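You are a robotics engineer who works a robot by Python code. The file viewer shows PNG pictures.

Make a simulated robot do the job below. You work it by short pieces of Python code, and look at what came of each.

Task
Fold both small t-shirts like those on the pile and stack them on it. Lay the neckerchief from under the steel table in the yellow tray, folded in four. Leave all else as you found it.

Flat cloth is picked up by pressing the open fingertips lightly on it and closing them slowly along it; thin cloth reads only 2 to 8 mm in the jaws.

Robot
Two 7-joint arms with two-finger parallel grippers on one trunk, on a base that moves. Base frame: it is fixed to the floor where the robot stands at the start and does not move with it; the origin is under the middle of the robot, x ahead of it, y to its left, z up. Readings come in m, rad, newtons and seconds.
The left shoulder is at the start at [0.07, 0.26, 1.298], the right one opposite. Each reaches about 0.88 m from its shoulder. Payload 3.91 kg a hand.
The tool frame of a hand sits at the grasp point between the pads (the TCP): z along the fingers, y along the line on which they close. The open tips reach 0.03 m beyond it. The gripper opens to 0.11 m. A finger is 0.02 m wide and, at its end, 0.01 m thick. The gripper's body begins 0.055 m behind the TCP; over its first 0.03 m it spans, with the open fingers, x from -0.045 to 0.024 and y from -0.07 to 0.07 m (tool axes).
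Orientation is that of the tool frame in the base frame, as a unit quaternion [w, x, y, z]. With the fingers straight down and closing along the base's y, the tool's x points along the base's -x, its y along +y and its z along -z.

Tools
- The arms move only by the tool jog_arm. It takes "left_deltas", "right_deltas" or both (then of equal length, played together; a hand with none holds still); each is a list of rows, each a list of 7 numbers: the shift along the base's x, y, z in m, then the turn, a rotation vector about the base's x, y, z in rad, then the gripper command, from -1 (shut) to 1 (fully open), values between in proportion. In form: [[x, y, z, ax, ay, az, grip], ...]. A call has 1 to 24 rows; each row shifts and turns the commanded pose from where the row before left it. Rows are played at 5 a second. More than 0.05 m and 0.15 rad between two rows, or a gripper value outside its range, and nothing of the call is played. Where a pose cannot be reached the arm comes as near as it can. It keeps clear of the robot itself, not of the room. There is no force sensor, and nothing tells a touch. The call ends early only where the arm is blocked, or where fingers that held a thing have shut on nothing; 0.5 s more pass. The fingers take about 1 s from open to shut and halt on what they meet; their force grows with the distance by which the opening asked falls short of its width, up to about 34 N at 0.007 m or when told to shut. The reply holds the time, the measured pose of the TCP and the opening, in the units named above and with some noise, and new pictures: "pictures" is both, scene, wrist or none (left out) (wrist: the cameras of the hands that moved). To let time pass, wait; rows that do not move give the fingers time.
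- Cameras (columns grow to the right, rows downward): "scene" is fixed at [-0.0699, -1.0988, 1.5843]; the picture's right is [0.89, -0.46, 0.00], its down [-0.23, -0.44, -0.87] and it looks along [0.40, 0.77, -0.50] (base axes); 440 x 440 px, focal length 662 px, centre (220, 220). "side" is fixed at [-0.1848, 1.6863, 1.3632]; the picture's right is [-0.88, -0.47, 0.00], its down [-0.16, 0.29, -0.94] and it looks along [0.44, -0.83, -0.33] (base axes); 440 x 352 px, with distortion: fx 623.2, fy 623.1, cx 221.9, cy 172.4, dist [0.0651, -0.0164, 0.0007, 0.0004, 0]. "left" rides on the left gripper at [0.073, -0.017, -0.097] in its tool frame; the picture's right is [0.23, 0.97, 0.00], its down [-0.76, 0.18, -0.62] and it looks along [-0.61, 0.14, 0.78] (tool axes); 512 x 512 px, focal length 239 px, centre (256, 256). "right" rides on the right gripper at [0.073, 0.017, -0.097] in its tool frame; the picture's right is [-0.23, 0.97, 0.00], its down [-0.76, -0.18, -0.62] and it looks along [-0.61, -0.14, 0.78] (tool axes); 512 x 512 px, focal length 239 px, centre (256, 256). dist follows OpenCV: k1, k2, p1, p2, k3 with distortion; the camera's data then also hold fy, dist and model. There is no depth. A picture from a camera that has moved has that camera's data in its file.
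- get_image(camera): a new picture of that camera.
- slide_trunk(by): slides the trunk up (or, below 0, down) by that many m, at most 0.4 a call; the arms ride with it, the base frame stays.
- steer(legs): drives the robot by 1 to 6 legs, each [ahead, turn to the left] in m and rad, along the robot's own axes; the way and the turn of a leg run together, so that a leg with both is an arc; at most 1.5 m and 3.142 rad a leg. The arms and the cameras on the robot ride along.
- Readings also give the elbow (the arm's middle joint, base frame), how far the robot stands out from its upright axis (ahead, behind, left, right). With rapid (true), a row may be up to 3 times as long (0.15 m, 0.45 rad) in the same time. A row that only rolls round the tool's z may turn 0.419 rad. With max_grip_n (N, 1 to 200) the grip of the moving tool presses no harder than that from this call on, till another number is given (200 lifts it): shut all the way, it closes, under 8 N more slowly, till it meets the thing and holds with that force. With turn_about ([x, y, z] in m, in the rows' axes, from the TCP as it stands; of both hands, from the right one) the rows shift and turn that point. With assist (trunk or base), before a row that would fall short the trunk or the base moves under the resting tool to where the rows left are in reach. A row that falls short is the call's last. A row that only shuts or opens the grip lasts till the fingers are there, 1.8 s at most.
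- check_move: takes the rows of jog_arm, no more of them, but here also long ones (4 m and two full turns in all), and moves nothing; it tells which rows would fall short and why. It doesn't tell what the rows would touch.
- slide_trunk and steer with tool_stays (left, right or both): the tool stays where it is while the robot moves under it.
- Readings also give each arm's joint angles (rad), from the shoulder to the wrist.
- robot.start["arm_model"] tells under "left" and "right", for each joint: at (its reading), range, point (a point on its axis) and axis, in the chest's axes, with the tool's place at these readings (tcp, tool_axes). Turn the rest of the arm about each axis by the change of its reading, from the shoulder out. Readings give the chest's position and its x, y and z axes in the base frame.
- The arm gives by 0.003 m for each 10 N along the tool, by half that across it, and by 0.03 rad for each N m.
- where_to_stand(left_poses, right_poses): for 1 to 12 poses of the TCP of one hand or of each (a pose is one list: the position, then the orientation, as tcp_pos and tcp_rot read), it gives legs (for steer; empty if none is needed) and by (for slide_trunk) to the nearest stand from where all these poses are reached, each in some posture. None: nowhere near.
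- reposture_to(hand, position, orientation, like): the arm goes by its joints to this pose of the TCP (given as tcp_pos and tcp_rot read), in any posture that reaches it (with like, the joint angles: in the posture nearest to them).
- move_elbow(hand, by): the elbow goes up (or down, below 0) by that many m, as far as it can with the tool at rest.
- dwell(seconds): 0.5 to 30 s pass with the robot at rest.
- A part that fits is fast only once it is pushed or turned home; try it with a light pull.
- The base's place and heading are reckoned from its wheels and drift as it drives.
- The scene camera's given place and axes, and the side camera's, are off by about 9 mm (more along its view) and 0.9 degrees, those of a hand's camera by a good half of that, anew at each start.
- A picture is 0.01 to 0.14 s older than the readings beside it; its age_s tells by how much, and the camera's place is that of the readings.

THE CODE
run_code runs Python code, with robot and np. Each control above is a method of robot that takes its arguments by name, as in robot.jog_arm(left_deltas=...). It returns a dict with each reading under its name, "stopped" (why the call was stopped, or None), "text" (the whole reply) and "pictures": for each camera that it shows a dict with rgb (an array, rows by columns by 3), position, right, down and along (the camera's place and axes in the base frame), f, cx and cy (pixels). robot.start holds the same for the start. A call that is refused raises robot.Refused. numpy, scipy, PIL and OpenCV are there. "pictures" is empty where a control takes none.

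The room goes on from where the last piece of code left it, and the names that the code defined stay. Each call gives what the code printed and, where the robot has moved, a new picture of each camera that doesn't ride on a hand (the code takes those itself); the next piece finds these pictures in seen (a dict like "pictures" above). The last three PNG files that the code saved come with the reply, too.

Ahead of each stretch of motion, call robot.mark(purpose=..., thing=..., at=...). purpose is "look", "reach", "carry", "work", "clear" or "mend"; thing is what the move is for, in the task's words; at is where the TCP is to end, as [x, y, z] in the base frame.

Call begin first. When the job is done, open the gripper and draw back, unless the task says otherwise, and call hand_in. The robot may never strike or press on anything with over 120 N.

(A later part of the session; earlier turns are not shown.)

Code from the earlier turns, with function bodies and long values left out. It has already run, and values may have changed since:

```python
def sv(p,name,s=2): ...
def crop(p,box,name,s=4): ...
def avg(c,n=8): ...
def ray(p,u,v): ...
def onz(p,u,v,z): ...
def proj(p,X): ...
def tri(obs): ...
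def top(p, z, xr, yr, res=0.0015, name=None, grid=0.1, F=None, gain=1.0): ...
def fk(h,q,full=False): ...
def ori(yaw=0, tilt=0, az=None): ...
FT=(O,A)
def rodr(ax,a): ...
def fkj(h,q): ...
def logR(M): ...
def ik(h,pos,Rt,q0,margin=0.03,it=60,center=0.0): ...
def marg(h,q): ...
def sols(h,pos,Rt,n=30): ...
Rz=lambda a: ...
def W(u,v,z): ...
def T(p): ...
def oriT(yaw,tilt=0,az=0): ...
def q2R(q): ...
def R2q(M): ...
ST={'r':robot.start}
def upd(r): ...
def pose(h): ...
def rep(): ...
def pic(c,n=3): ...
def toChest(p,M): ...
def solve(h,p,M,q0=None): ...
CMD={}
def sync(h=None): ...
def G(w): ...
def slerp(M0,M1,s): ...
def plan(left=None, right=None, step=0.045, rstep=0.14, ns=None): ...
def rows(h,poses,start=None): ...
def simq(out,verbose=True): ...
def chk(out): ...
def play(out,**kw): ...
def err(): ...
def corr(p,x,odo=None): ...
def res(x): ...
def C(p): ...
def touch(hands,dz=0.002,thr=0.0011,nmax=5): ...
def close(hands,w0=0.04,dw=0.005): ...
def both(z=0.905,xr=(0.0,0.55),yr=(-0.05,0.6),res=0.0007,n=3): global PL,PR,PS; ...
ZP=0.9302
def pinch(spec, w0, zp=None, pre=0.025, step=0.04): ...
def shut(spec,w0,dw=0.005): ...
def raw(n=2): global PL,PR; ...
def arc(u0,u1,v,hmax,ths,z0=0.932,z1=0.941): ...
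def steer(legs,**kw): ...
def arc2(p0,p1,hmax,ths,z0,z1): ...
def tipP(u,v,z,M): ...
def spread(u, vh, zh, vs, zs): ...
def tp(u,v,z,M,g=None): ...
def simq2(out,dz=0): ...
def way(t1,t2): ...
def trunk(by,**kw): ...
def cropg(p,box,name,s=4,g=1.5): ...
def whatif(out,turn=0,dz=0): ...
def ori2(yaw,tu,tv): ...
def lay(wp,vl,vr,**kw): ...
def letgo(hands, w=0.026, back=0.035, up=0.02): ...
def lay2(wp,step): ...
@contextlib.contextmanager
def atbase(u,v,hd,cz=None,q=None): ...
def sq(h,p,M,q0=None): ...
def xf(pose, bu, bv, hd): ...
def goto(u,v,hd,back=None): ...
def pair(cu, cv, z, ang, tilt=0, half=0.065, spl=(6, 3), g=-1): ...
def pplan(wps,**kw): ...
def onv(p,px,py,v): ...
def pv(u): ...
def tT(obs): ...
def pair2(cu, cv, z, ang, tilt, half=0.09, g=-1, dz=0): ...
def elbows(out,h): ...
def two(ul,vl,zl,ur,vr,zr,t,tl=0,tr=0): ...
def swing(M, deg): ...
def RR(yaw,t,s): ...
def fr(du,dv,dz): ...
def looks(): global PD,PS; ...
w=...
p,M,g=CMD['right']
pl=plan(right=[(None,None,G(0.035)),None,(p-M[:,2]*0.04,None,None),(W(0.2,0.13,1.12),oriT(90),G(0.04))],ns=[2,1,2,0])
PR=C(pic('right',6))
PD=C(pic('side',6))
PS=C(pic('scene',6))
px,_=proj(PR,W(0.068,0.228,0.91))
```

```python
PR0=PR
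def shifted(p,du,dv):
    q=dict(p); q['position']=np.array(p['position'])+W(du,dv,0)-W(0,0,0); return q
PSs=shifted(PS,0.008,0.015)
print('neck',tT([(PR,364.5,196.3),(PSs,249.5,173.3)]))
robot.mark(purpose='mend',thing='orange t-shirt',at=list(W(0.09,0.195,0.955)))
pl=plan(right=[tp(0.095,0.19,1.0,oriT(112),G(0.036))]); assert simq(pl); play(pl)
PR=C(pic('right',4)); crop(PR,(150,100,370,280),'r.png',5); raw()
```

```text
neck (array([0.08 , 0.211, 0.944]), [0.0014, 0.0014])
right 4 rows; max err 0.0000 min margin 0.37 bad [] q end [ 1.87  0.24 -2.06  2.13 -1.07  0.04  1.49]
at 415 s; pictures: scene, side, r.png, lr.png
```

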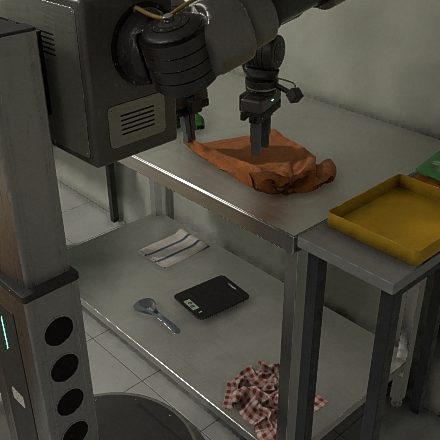

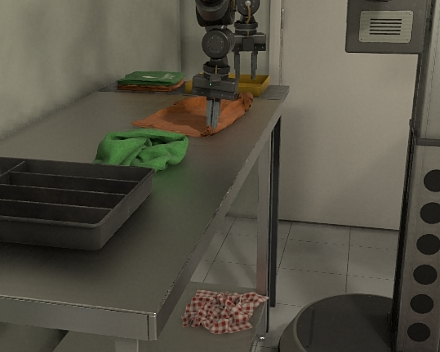

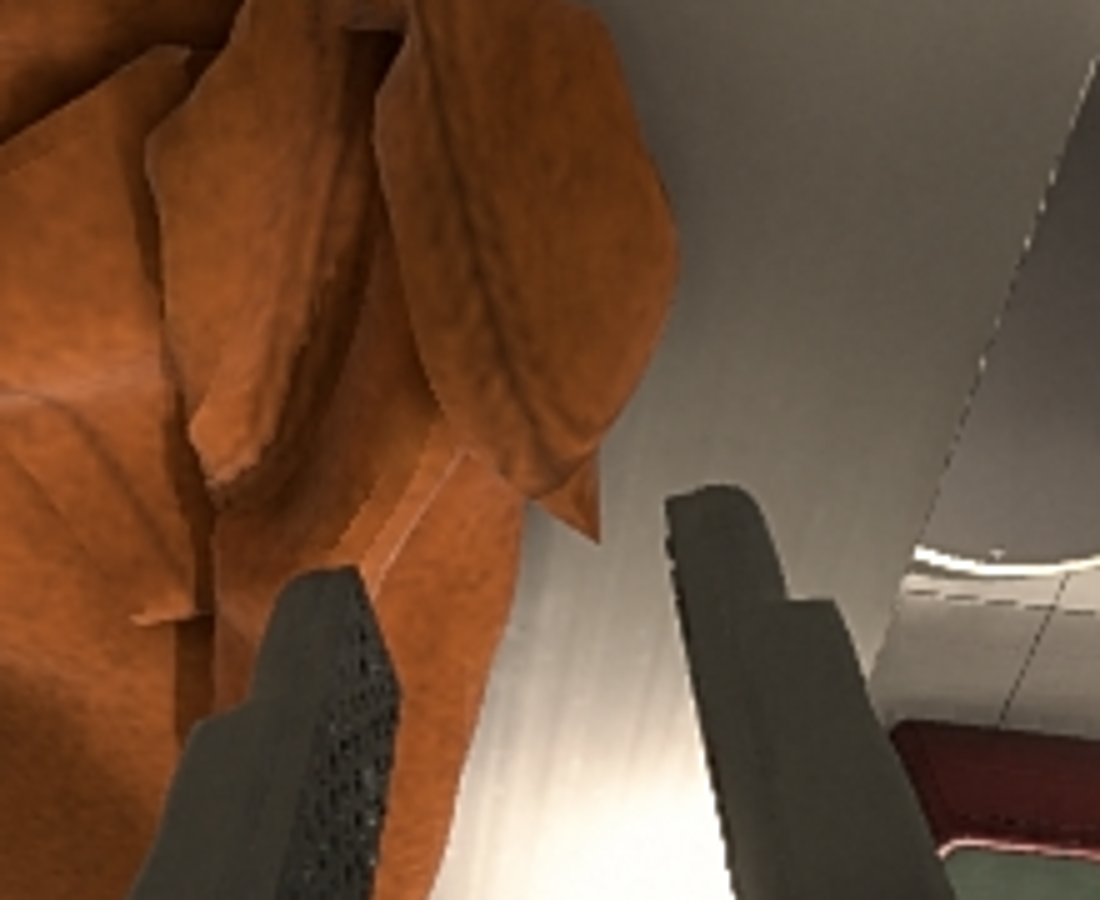

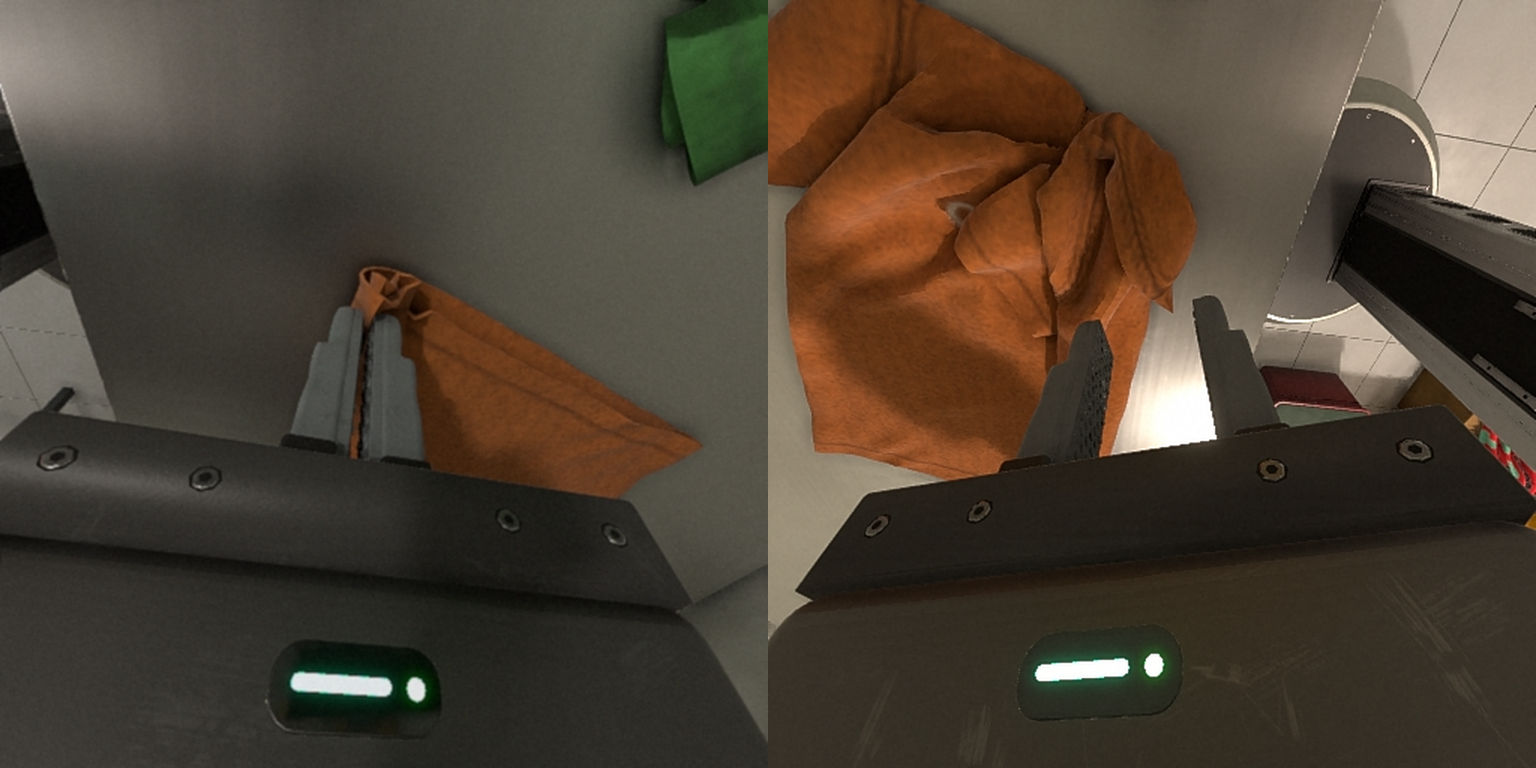

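```python
print('neck',tT([(PR0,364.5,196.3),(PR,150+598/5,100+542/5)]))
print('seam@collar',tT([(PR0,359,190),(PR,261,192)]))
print('seam mid',tT([(PR0,345,171.7),(PR,246,160)]))
top(PR,0.945,(0.03,0.2),(0.1,0.27),res=0.00022,F=FT,grid=0.02,name='r.png',gain=1.5)
```

```text
neck (array([0.077, 0.214, 0.935]), [0.0, 0.0])
seam@collar (array([0.089, 0.196, 0.949]), [0.0011, 0.0011])
seam mid (array([0.103, 0.174, 0.942]), [0.0002, 0.0002])
at 415 s; pictures: r.png
```

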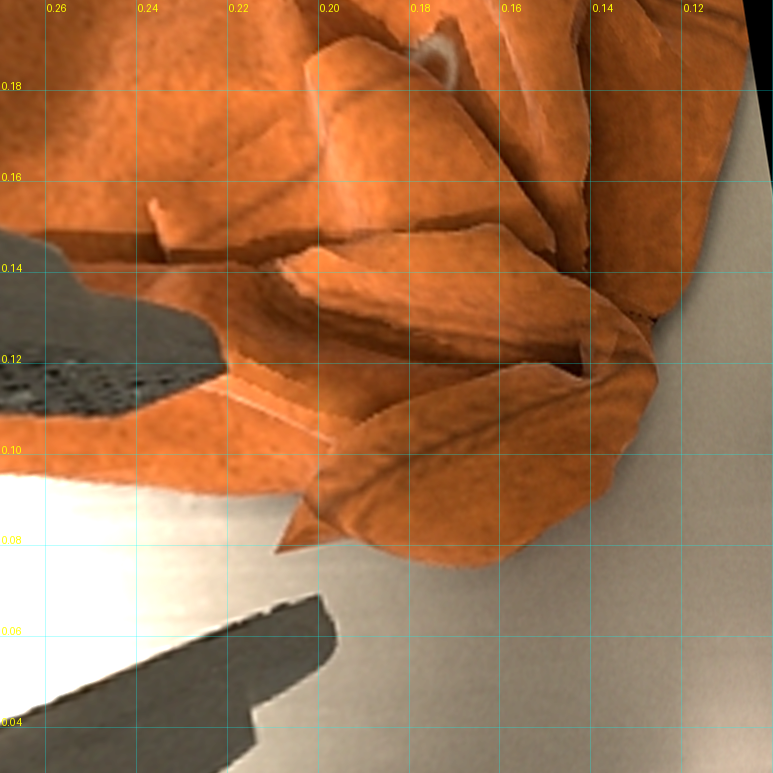

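```python
Mg=oriT(115)
pl=plan(right=[tp(0.092,0.186,0.96,Mg,G(0.042)),tp(0.092,0.186,0.932,Mg)]+[(None,None,G(x)) for x in(0.032,0.022,0.012,0,0)],step=[0.03,0.012,1,1,1,1,1]); assert simq(pl); play(pl); err(); looks()
```

```text
right 10 rows; max err 0.0000 min margin 0.39 bad [] q end [ 1.69  0.24 -2.09  2.06 -1.08 -0.12  1.37]
left meas [0.1221 0.4721 0.9557] d [-0.0002  0.0001  0.0008] rot [ 0.001 -0.004 -0.005] w 0.0031
right meas [0.0914 0.1871 0.962 ] d [-0.0006  0.0011 -0.    ] rot [-0.003  0.004 -0.001] w 0.0034
at 423 s; pictures: scene, side, s.png, d.png, lr.png
```

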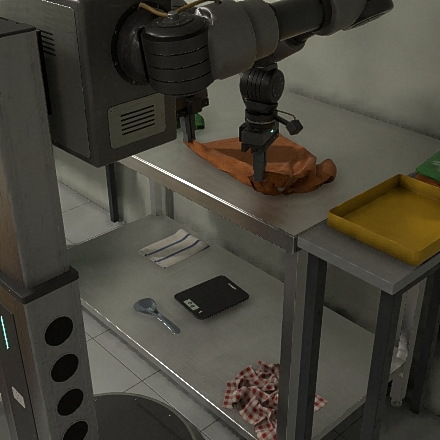

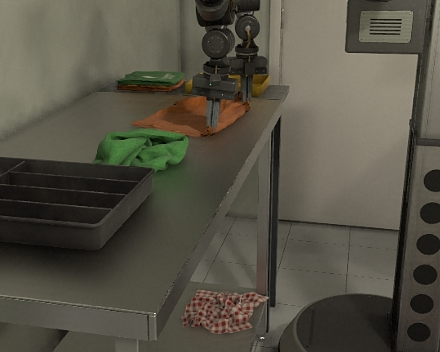

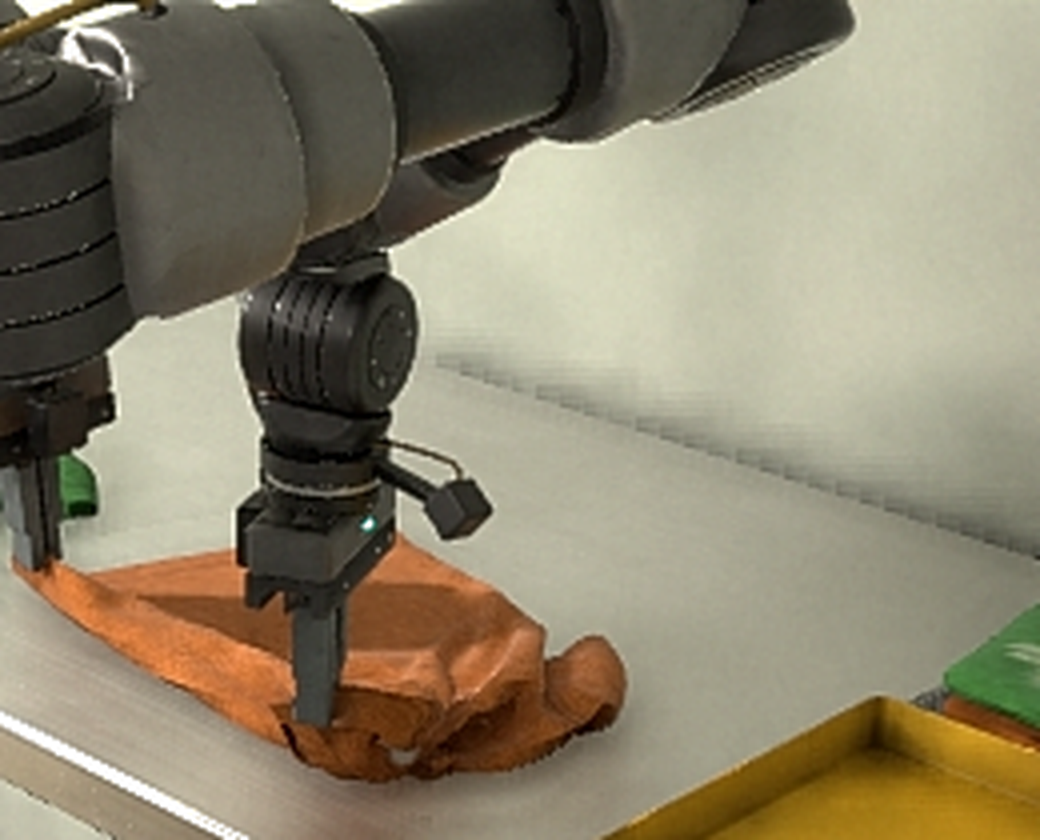

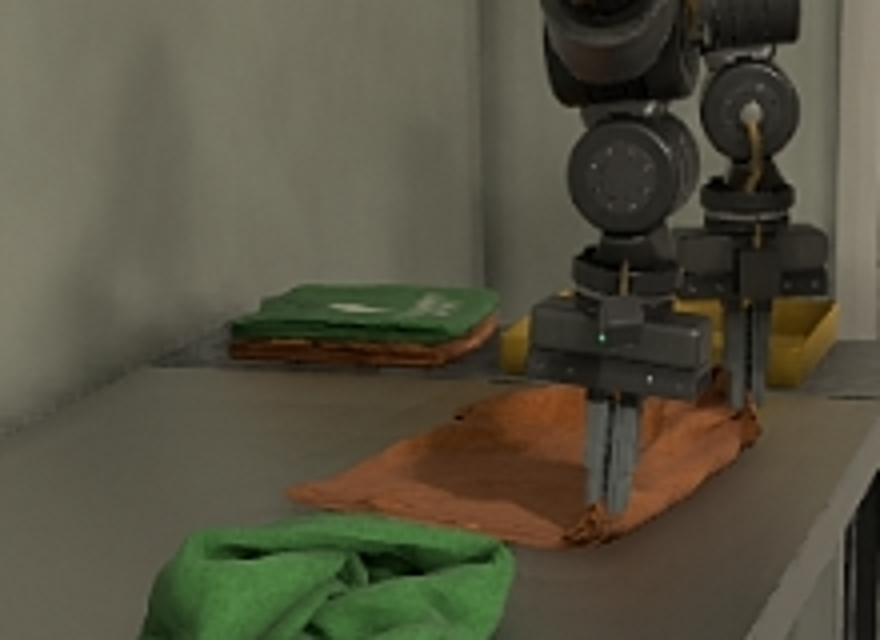

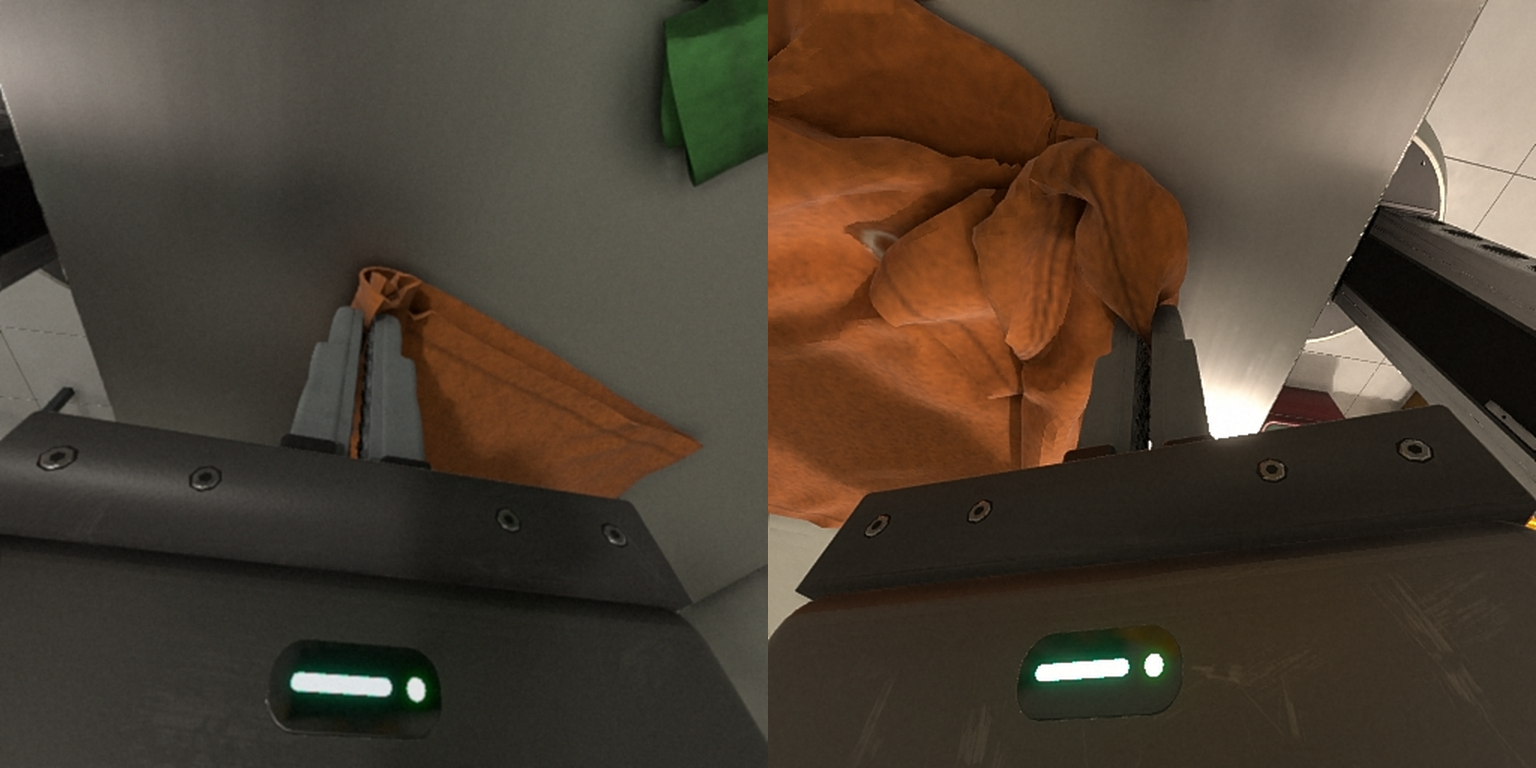

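```python
robot.mark(purpose='work',thing='orange t-shirt',at=list(W(0.385,0.06,1.29)))
w=[{'left':tp(0.125,0.472,0.96,ori2(-90,5,0)),'right':tp(0.075,0.16,0.975,oriT(155))},
   {'left':tp(0.15,0.47,1.05,ori2(-90,10,0)),'right':tp(0.12,0.10,1.05,RR(205,8,5))},
   {'left':tp(0.27,0.465,1.20,ori2(-90,30,0)),'right':tp(0.26,0.08,1.17,RR(250,25,22))},
   {'left':tp(0.40,0.462,1.33,ori2(-90,48,0)),'right':tp(0.40,0.072,1.27,RR(270,42,40))}]
pl=pplan(w,step=0.045); assert simq(pl); chk(pl); play(pl); rep(); looks()
```

```text
left 24 rows; max err 0.0000 min margin 0.36 bad [] q end [ 2.22  0.28 -1.94  1.42 -1.09 -0.11  1.11]
right 24 rows; max err 0.0000 min margin 0.15 bad [] q end [ 1.9   0.84 -1.69  1.45 -0.73  0.33 -2.51]
check: every row is in reach
t 428.9 base T [-0.331  0.288] hd 0.052 chest z 1.311
left [0.378  0.4622 1.3508] w 0.0031 q [ 2.25  0.26 -2.01  1.43 -1.04 -0.07  1.14] elb [0.02 0.64 1.54]
right [0.3849 0.0532 1.2862] w 0.0031 q [ 2.06  0.81 -2.02  1.48 -0.48  0.38 -2.37] elb [ 0.02 -0.21  1.43]
at 429 s; pictures: scene, side, s.png, d.png, lr.png
```

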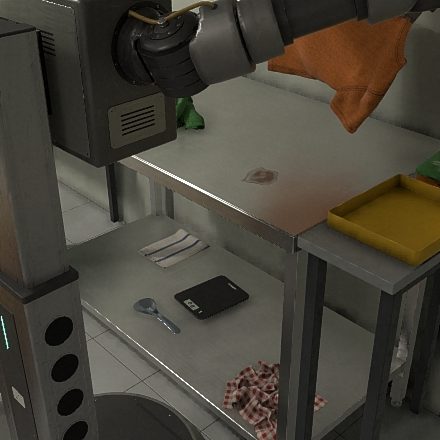

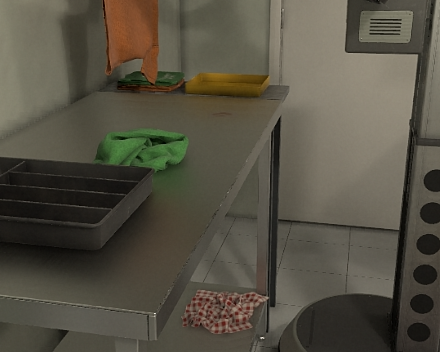

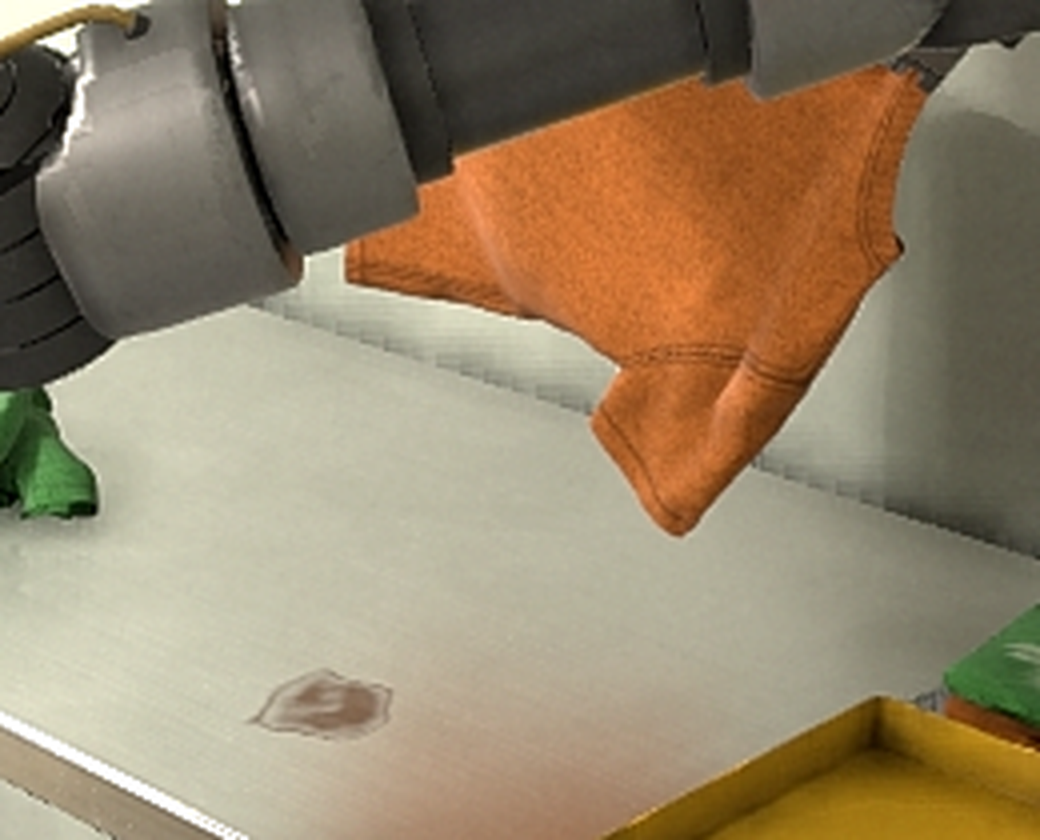

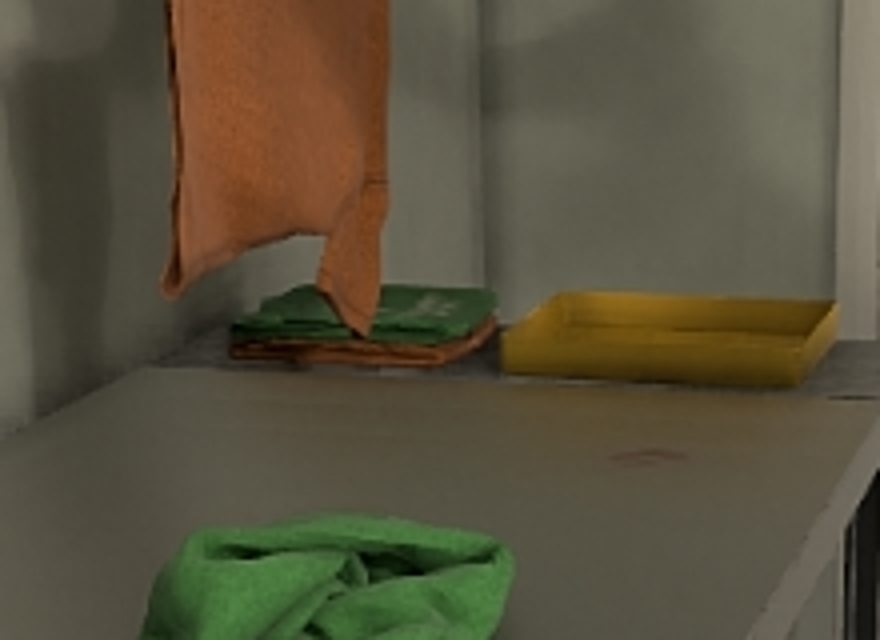

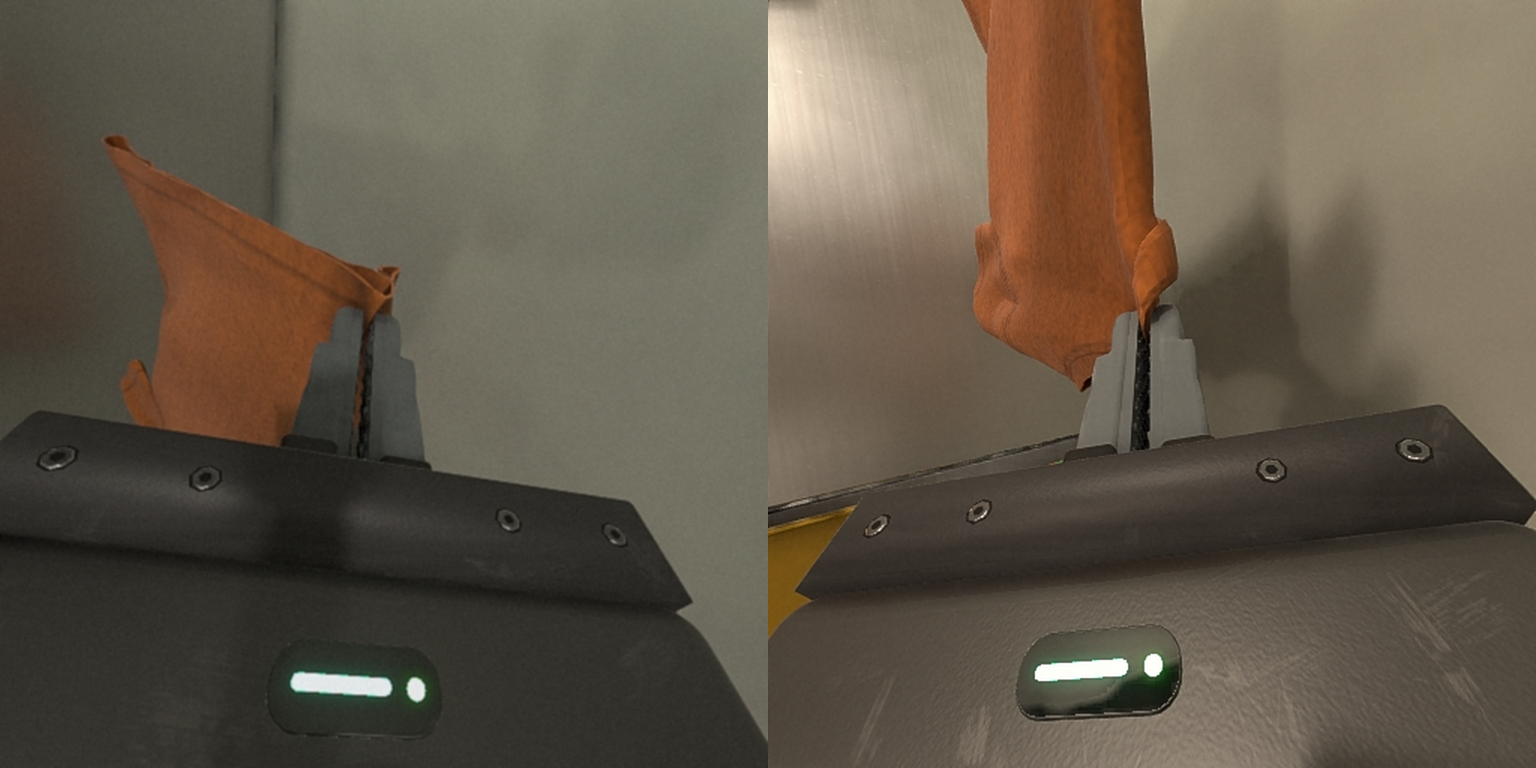

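```python
w=[{'left':tp(0.485,0.47,1.235,ori2(-90,58,0)),'right':tp(0.495,0.078,1.225,RR(270,52,32))},
   {'left':tp(0.44,0.47,1.165,ori2(-90,54,0)),'right':tp(0.46,0.078,1.18,RR(270,50,32))},
   {'left':tp(0.29,0.474,1.05,ori2(-90,38,0)),'right':tp(0.325,0.083,1.06,RR(270,42,34))},
   {'left':tp(0.16,0.478,0.955,ori2(-90,20,0)),'right':tp(0.21,0.088,0.965,RR(270,34,32))},
   {'left':tp(0.085,0.478,0.918,ori2(-90,12,0)),'right':tp(0.148,0.088,0.922,RR(270,30,30))}]
pl=pplan(w,step=[0.045,0.03,0.035,0.035,0.025]); assert simq(pl); play(pl); rep(); looks()
```

```text
left 21 rows; max err 0.0000 min margin 0.29 bad [] q end [ 1.65  0.35 -2.15  2.22 -1.11 -0.47  1.75]
right 21 rows; max err 0.0000 min margin 0.33 bad [] q end [ 0.92  1.09 -1.44  2.18 -0.53 -0.5  -2.63]
t 435.5 base T [-0.331  0.288] hd 0.052 chest z 1.312
left [0.0792 0.4773 0.947 ] w 0.0028 q [ 1.67  0.33 -2.18  2.22 -1.08 -0.46  1.75] elb [0.09 0.67 1.33]
right [0.1347 0.0738 0.9437] w 0.0031 q [ 1.43  1.02 -2.18  2.19 -0.16 -0.5  -2.58] elb [-0.01 -0.27  1.26]
at 436 s; pictures: scene, side, s.png, d.png, lr.png
```

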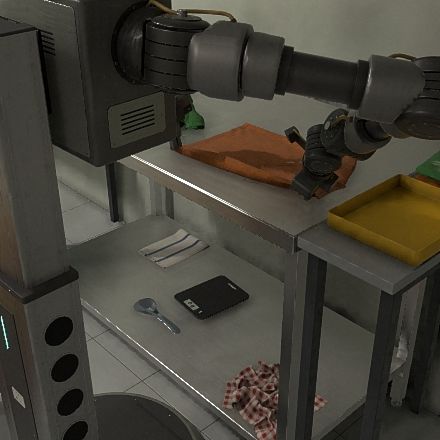

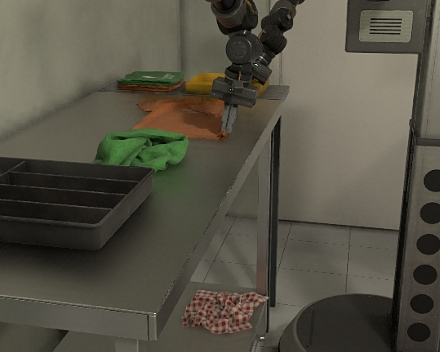

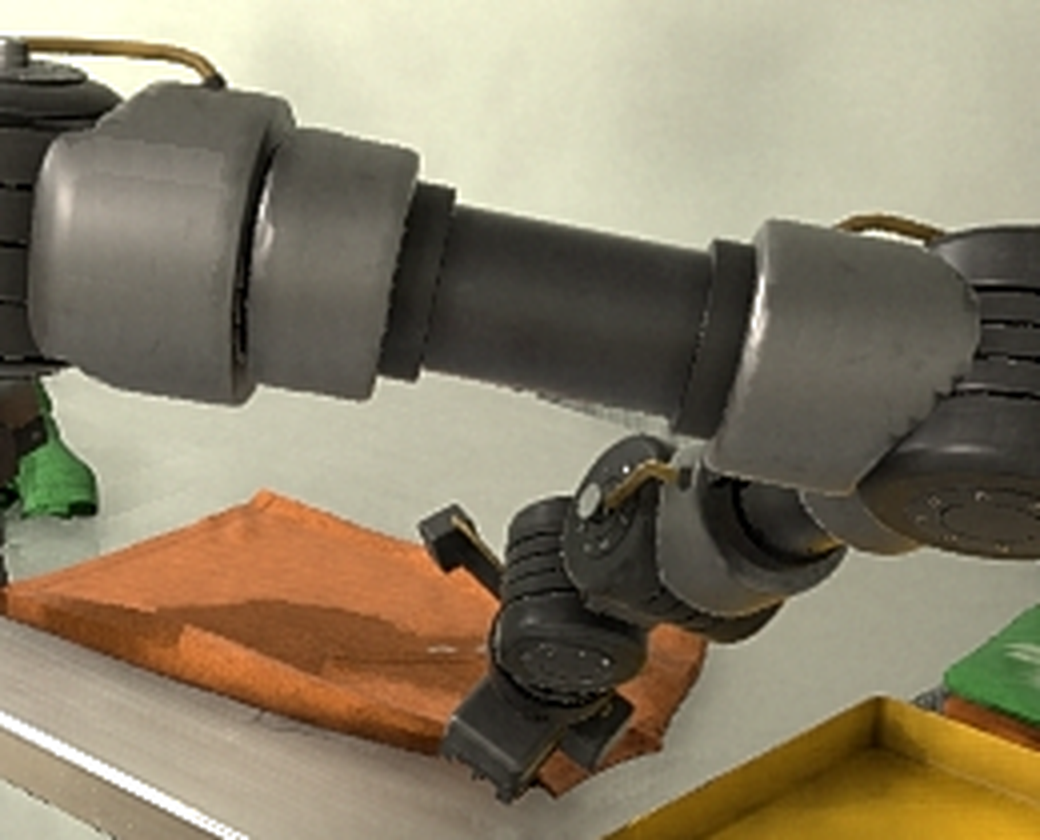

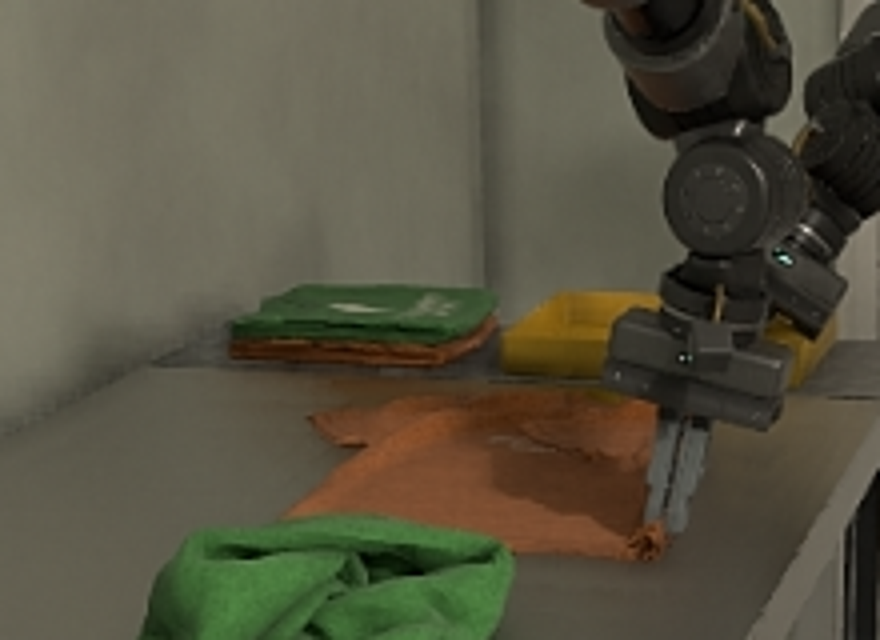

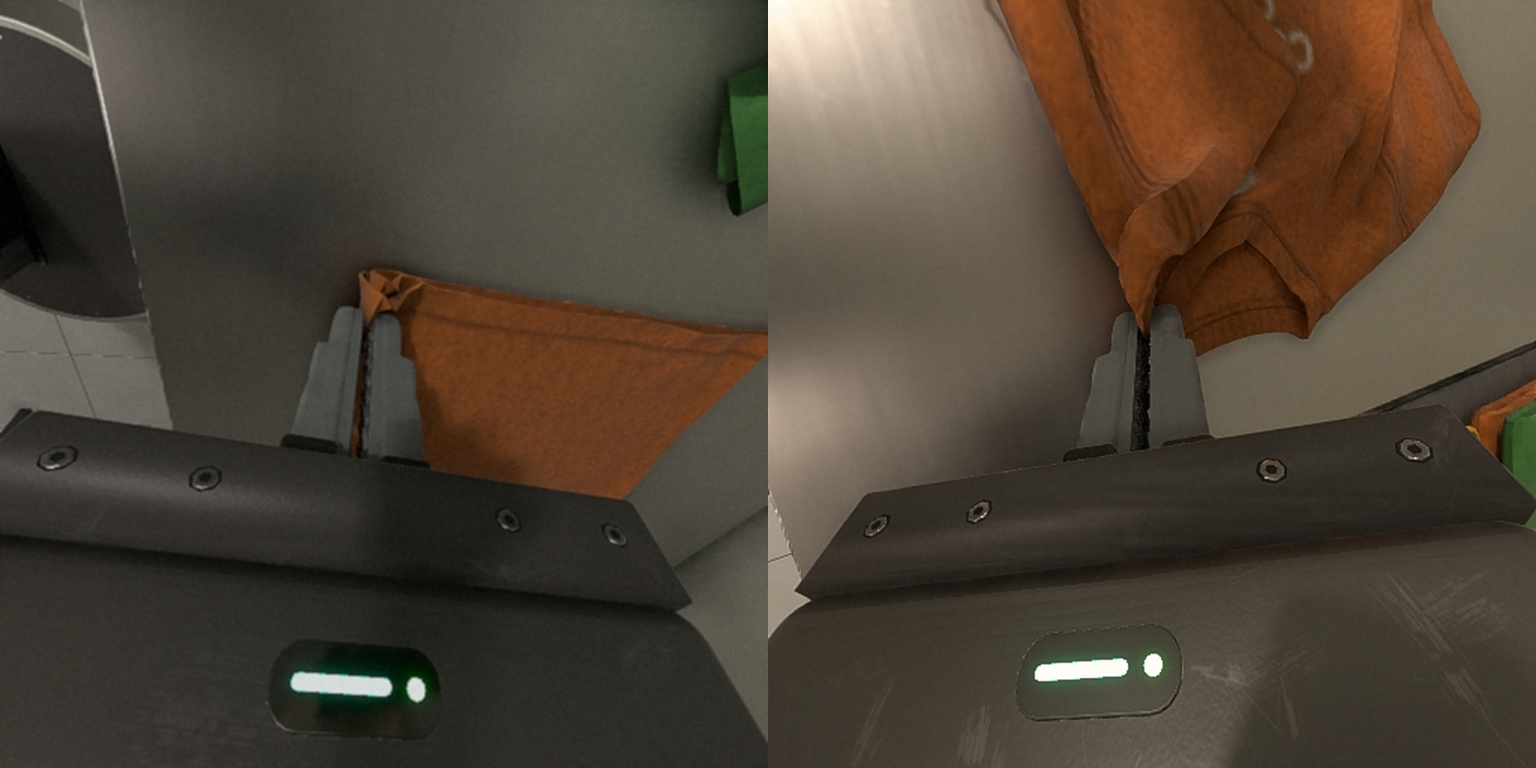

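```python
robot.mark(purpose='reach',thing='orange t-shirt',at=list(W(0.285,0.11,0.93)))
pL,ML,_=CMD['left'];pR,MR,_=CMD['right']; du=W(1,0,0)-W(0,0,0)
pl=plan(left=[(pL-du*0.004,None,G(0.03)),None,(pL-du*0.006+[0,0,0.04],None,None),(W(0.27,0.45,1.08),oriT(-90),G(0.04))],
        right=[(pR+[0,0,0.006],None,G(0.028)),None,(pR-MR[:,2]*0.035+[0,0,0.018],None,None),(W(0.2,0.09,1.04),RR(185,10,8),G(0.04))],ns=[2,1,2,0],rstep=0.14)
pl2=None
pl=plan(left=[(pL-du*0.004,None,G(0.03)),None,(pL-du*0.006+[0,0,0.04],None,None),(W(0.18,0.465,1.04),ori2(-90,5,0),G(0.04)),(W(0.27,0.45,1.08),oriT(-90),G(0.04))],
        right=[(pR+[0,0,0.006],None,G(0.028)),None,(pR-MR[:,2]*0.035+[0,0,0.018],None,None),(W(0.2,0.09,1.04),RR(185,10,8),G(0.04)),(W(0.27,0.135,1.08),oriT(90),None)],ns=[2,1,2,0,0],rstep=0.148)
assert simq(pl); play(pl); rep()
both(0.905,(0.0,0.52),(0.0,0.58),0.0006)
```

```text
left 28 rows; max err 0.0000 min margin 0.20 bad [] q end [ 1.9   0.15 -2.15  1.35 -1.12  0.43  1.16]
right 28 rows; max err 0.0000 min margin 0.18 bad [] q end [ 1.93  0.28 -2.15  1.49 -1.12  0.38  1.24]
t 442.6 base T [-0.331  0.288] hd 0.052 chest z 1.3117
left [0.2705 0.4495 1.0799] w 0.0389 q [ 1.89  0.16 -2.12  1.34 -1.15  0.42  1.14] elb [0.09 0.6  1.42]
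right [0.2696 0.1351 1.0795] w 0.0412 q [ 1.86  0.31 -2.03  1.46 -1.24  0.32  1.19] elb [ 0.12 -0.04  1.41]
at 443 s; pictures: scene, side, l.png, r.png, s.png
```

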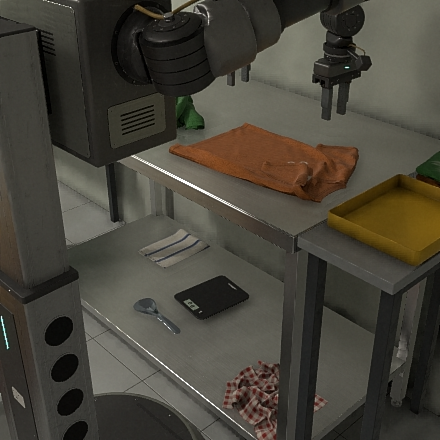

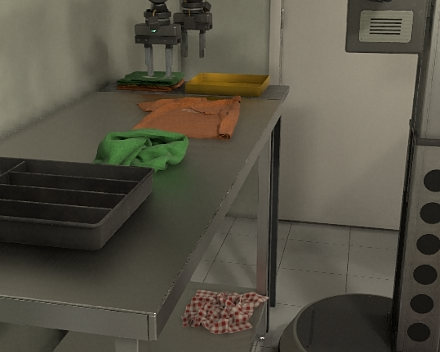

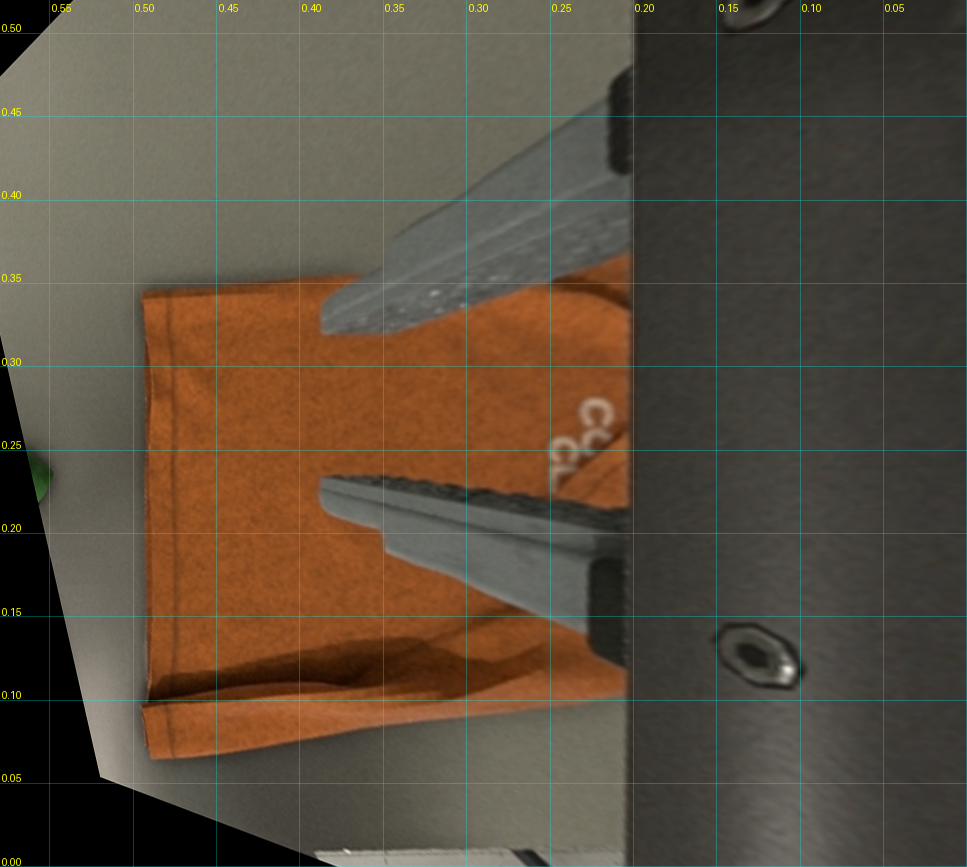

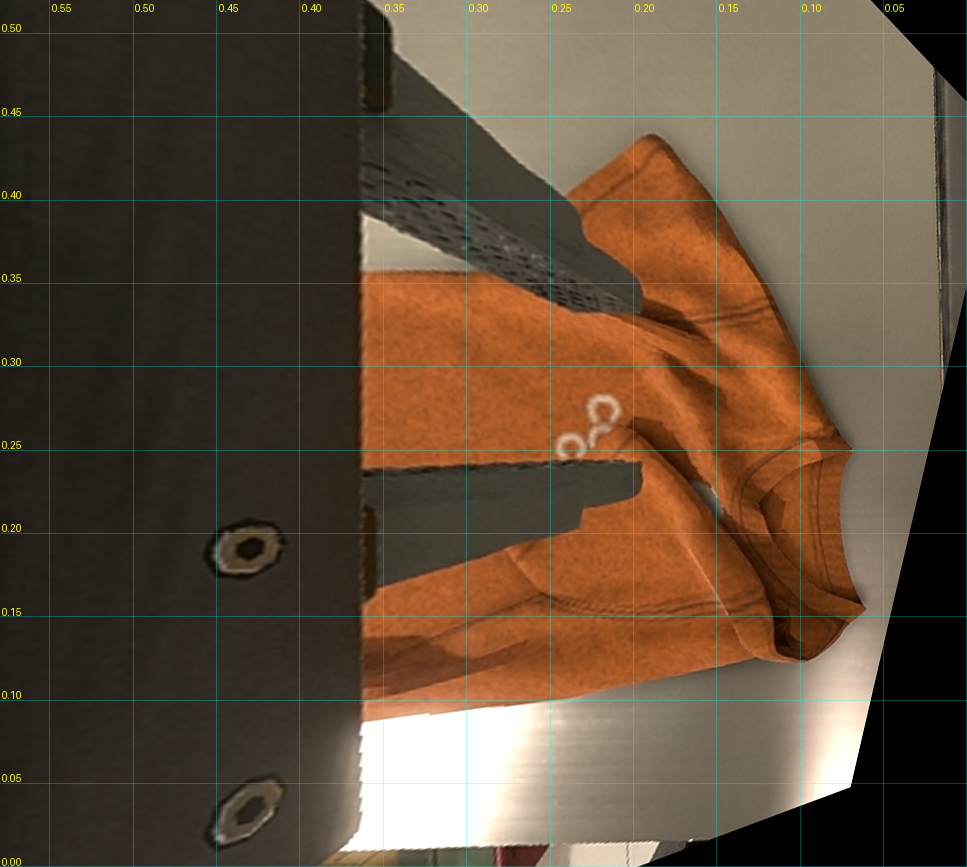

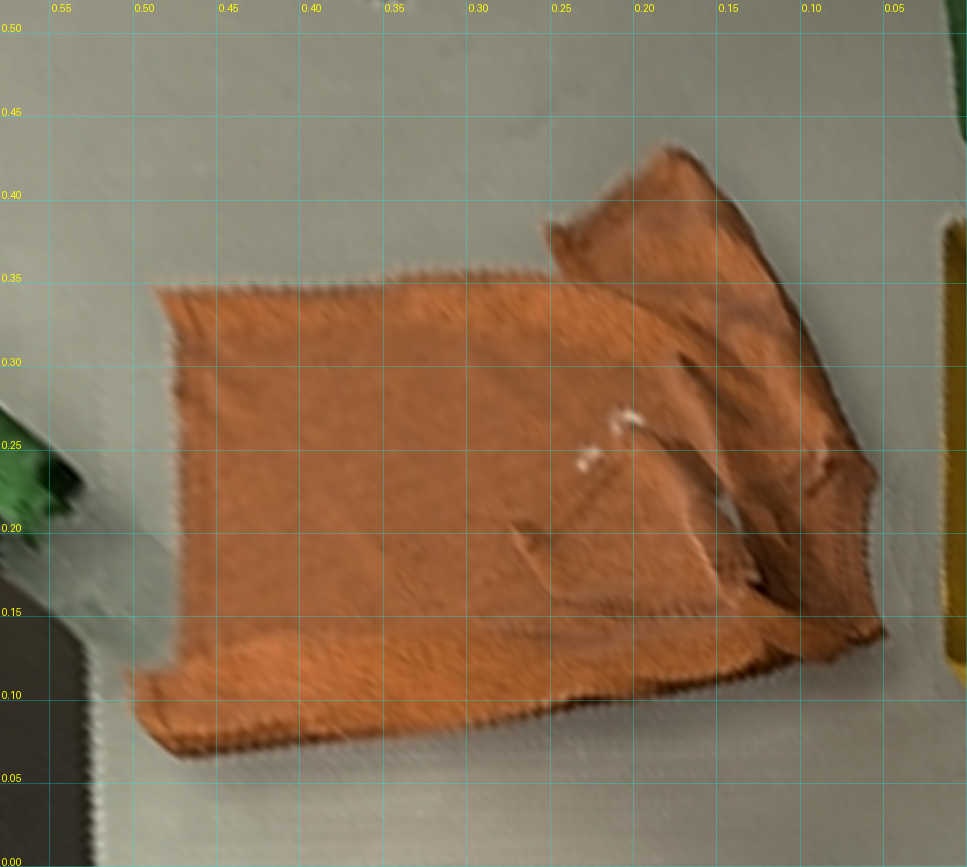

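```python
def fl(u,z,t,vl=0.462,vr=0.112,dul=0.0): return {'left':tp(u+dul,vl,z,ori2(-90,t,0)),'right':tp(u,vr,z,ori2(90,t,0))}
w=[fl(0.27,0.9,0),fl(0.22,1.05,5),fl(0.10,1.27,5),fl(0.03,1.235,0),fl(0.12,1.15,0),fl(0.25,1.02,0),fl(0.32,0.95,0),fl(0.365,0.915,0)]
pl=pplan(w)
for dz in (0,0.06,0.11):
    print(dz); whatif(pl,0,dz)
```

```text
0
left 29 rows; max err 0.0083 min margin 0.02 bad [28] q end [ 1.45 -0.2  -2.55  0.28 -1.02  0.85  0.76]
right 29 rows; max err 0.0000 min margin 0.12 bad [] q end [ 1.53  0.04 -2.26  0.6  -1.1   0.53  0.75]
0.06
left 29 rows; max err 0.0411 min margin 0.02 bad [28] q end [ 1.49 -0.09 -2.55  0.57 -0.69  0.67  1.09]
right 29 rows; max err 0.0000 min margin 0.04 bad [] q end [ 1.42 -0.03 -2.49  0.47 -0.89  0.68  0.87]
0.11
left 29 rows; max err 0.1009 min margin 0.02 bad [27, 28] q end [ 1.25 -0.21 -2.55  0.32 -0.81  0.85  0.9 ]
right 29 rows; max err 0.0117 min margin 0.02 bad [28] q end [ 1.31 -0.05 -2.55  0.38 -0.78  0.71  0.93]
at 443 s; pictures: none, as the robot has not moved
```

```python
spec={'left':((0.263,0.463),oriT(-90),(0,0)),'right':((0.274,0.114),oriT(92),(0,0))}
pinch(spec,0.04,zp={'left':ZP,'right':ZP+0.0003}); raw()
```

```text
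left 8 rows; max err 0.0000 min margin 0.35 bad [] q end [ 1.56  0.18 -2.05  1.21 -1.11  0.15  1.02]
right 8 rows; max err 0.0000 min margin 0.34 bad [] q end [ 1.57  0.31 -2.05  1.3  -1.11  0.12  1.03]
left meas [0.2638 0.4622 0.9323] d [ 0.0008 -0.0008  0.0021] rot [-0.001 -0.004 -0.004] w 0.0389
right meas [0.2734 0.1141 0.9322] d [-0.0006  0.0001  0.0017] rot [ 0.002 -0.001 -0.003] w 0.0403
at 445 s; pictures: scene, side, lr.png
```

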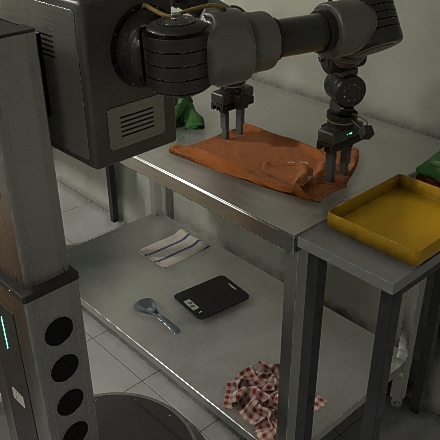

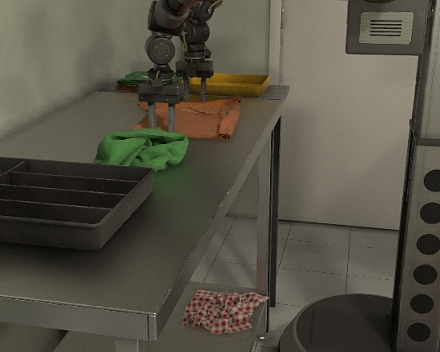

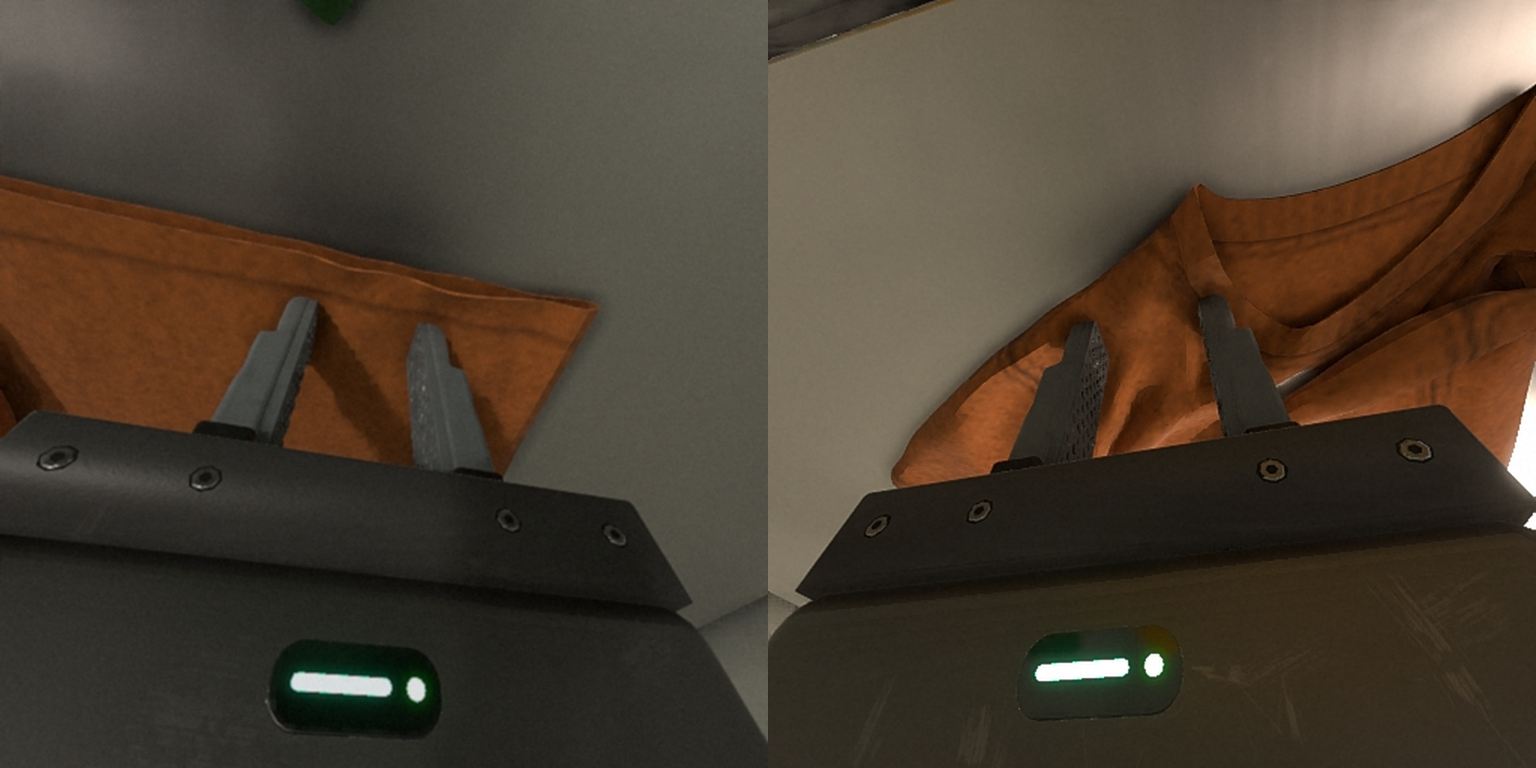

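```python
shut(spec,0.04)
ws=[ST['r'][h+'_grip_width'] for h in('left','right')]
if min(ws)>0.0028:
    robot.mark(purpose='work',thing='orange t-shirt',at=list(W(0.35,0.10,0.945)))
    w=[fl(0.27,0.94,0,0.466,0.108,-0.008),fl(0.23,1.06,4,0.472,0.102),fl(0.13,1.27,4,0.473,0.100)]
    pl=pplan(w,step=[0.02,0.045,0.048]); assert simq(pl); play(pl); rep(); looks()
```

```text
left meas [0.2636 0.462  0.9323] d [ 0.0006 -0.001   0.0021] rot [ 0.004 -0.005 -0.001] w 0.005
right meas [0.2737 0.1145 0.9324] d [-0.0003  0.0005  0.0019] rot [-0.002 -0.003 -0.003] w 0.0056
left 11 rows; max err 0.0000 min margin 0.32 bad [] q end [ 2.5   0.36 -2.06  1.93 -1.14  0.7   1.47]
right 11 rows; max err 0.0000 min margin 0.29 bad [] q end [ 2.55  0.48 -2.08  2.03 -1.18  0.68  1.53]
t 454.9 base T [-0.331  0.288] hd 0.052 chest z 1.3117
left [0.1262 0.4728 1.3008] w 0.0031 q [ 2.46  0.38 -1.99  1.94 -1.21  0.67  1.47] elb [-0.04  0.68  1.58]
right [0.1256 0.0998 1.2999] w 0.005 q [ 2.51  0.5  -2.03  2.04 -1.23  0.67  1.53] elb [-0.02 -0.11  1.58]
at 455 s; pictures: scene, side, s.png, d.png, lr.png
```

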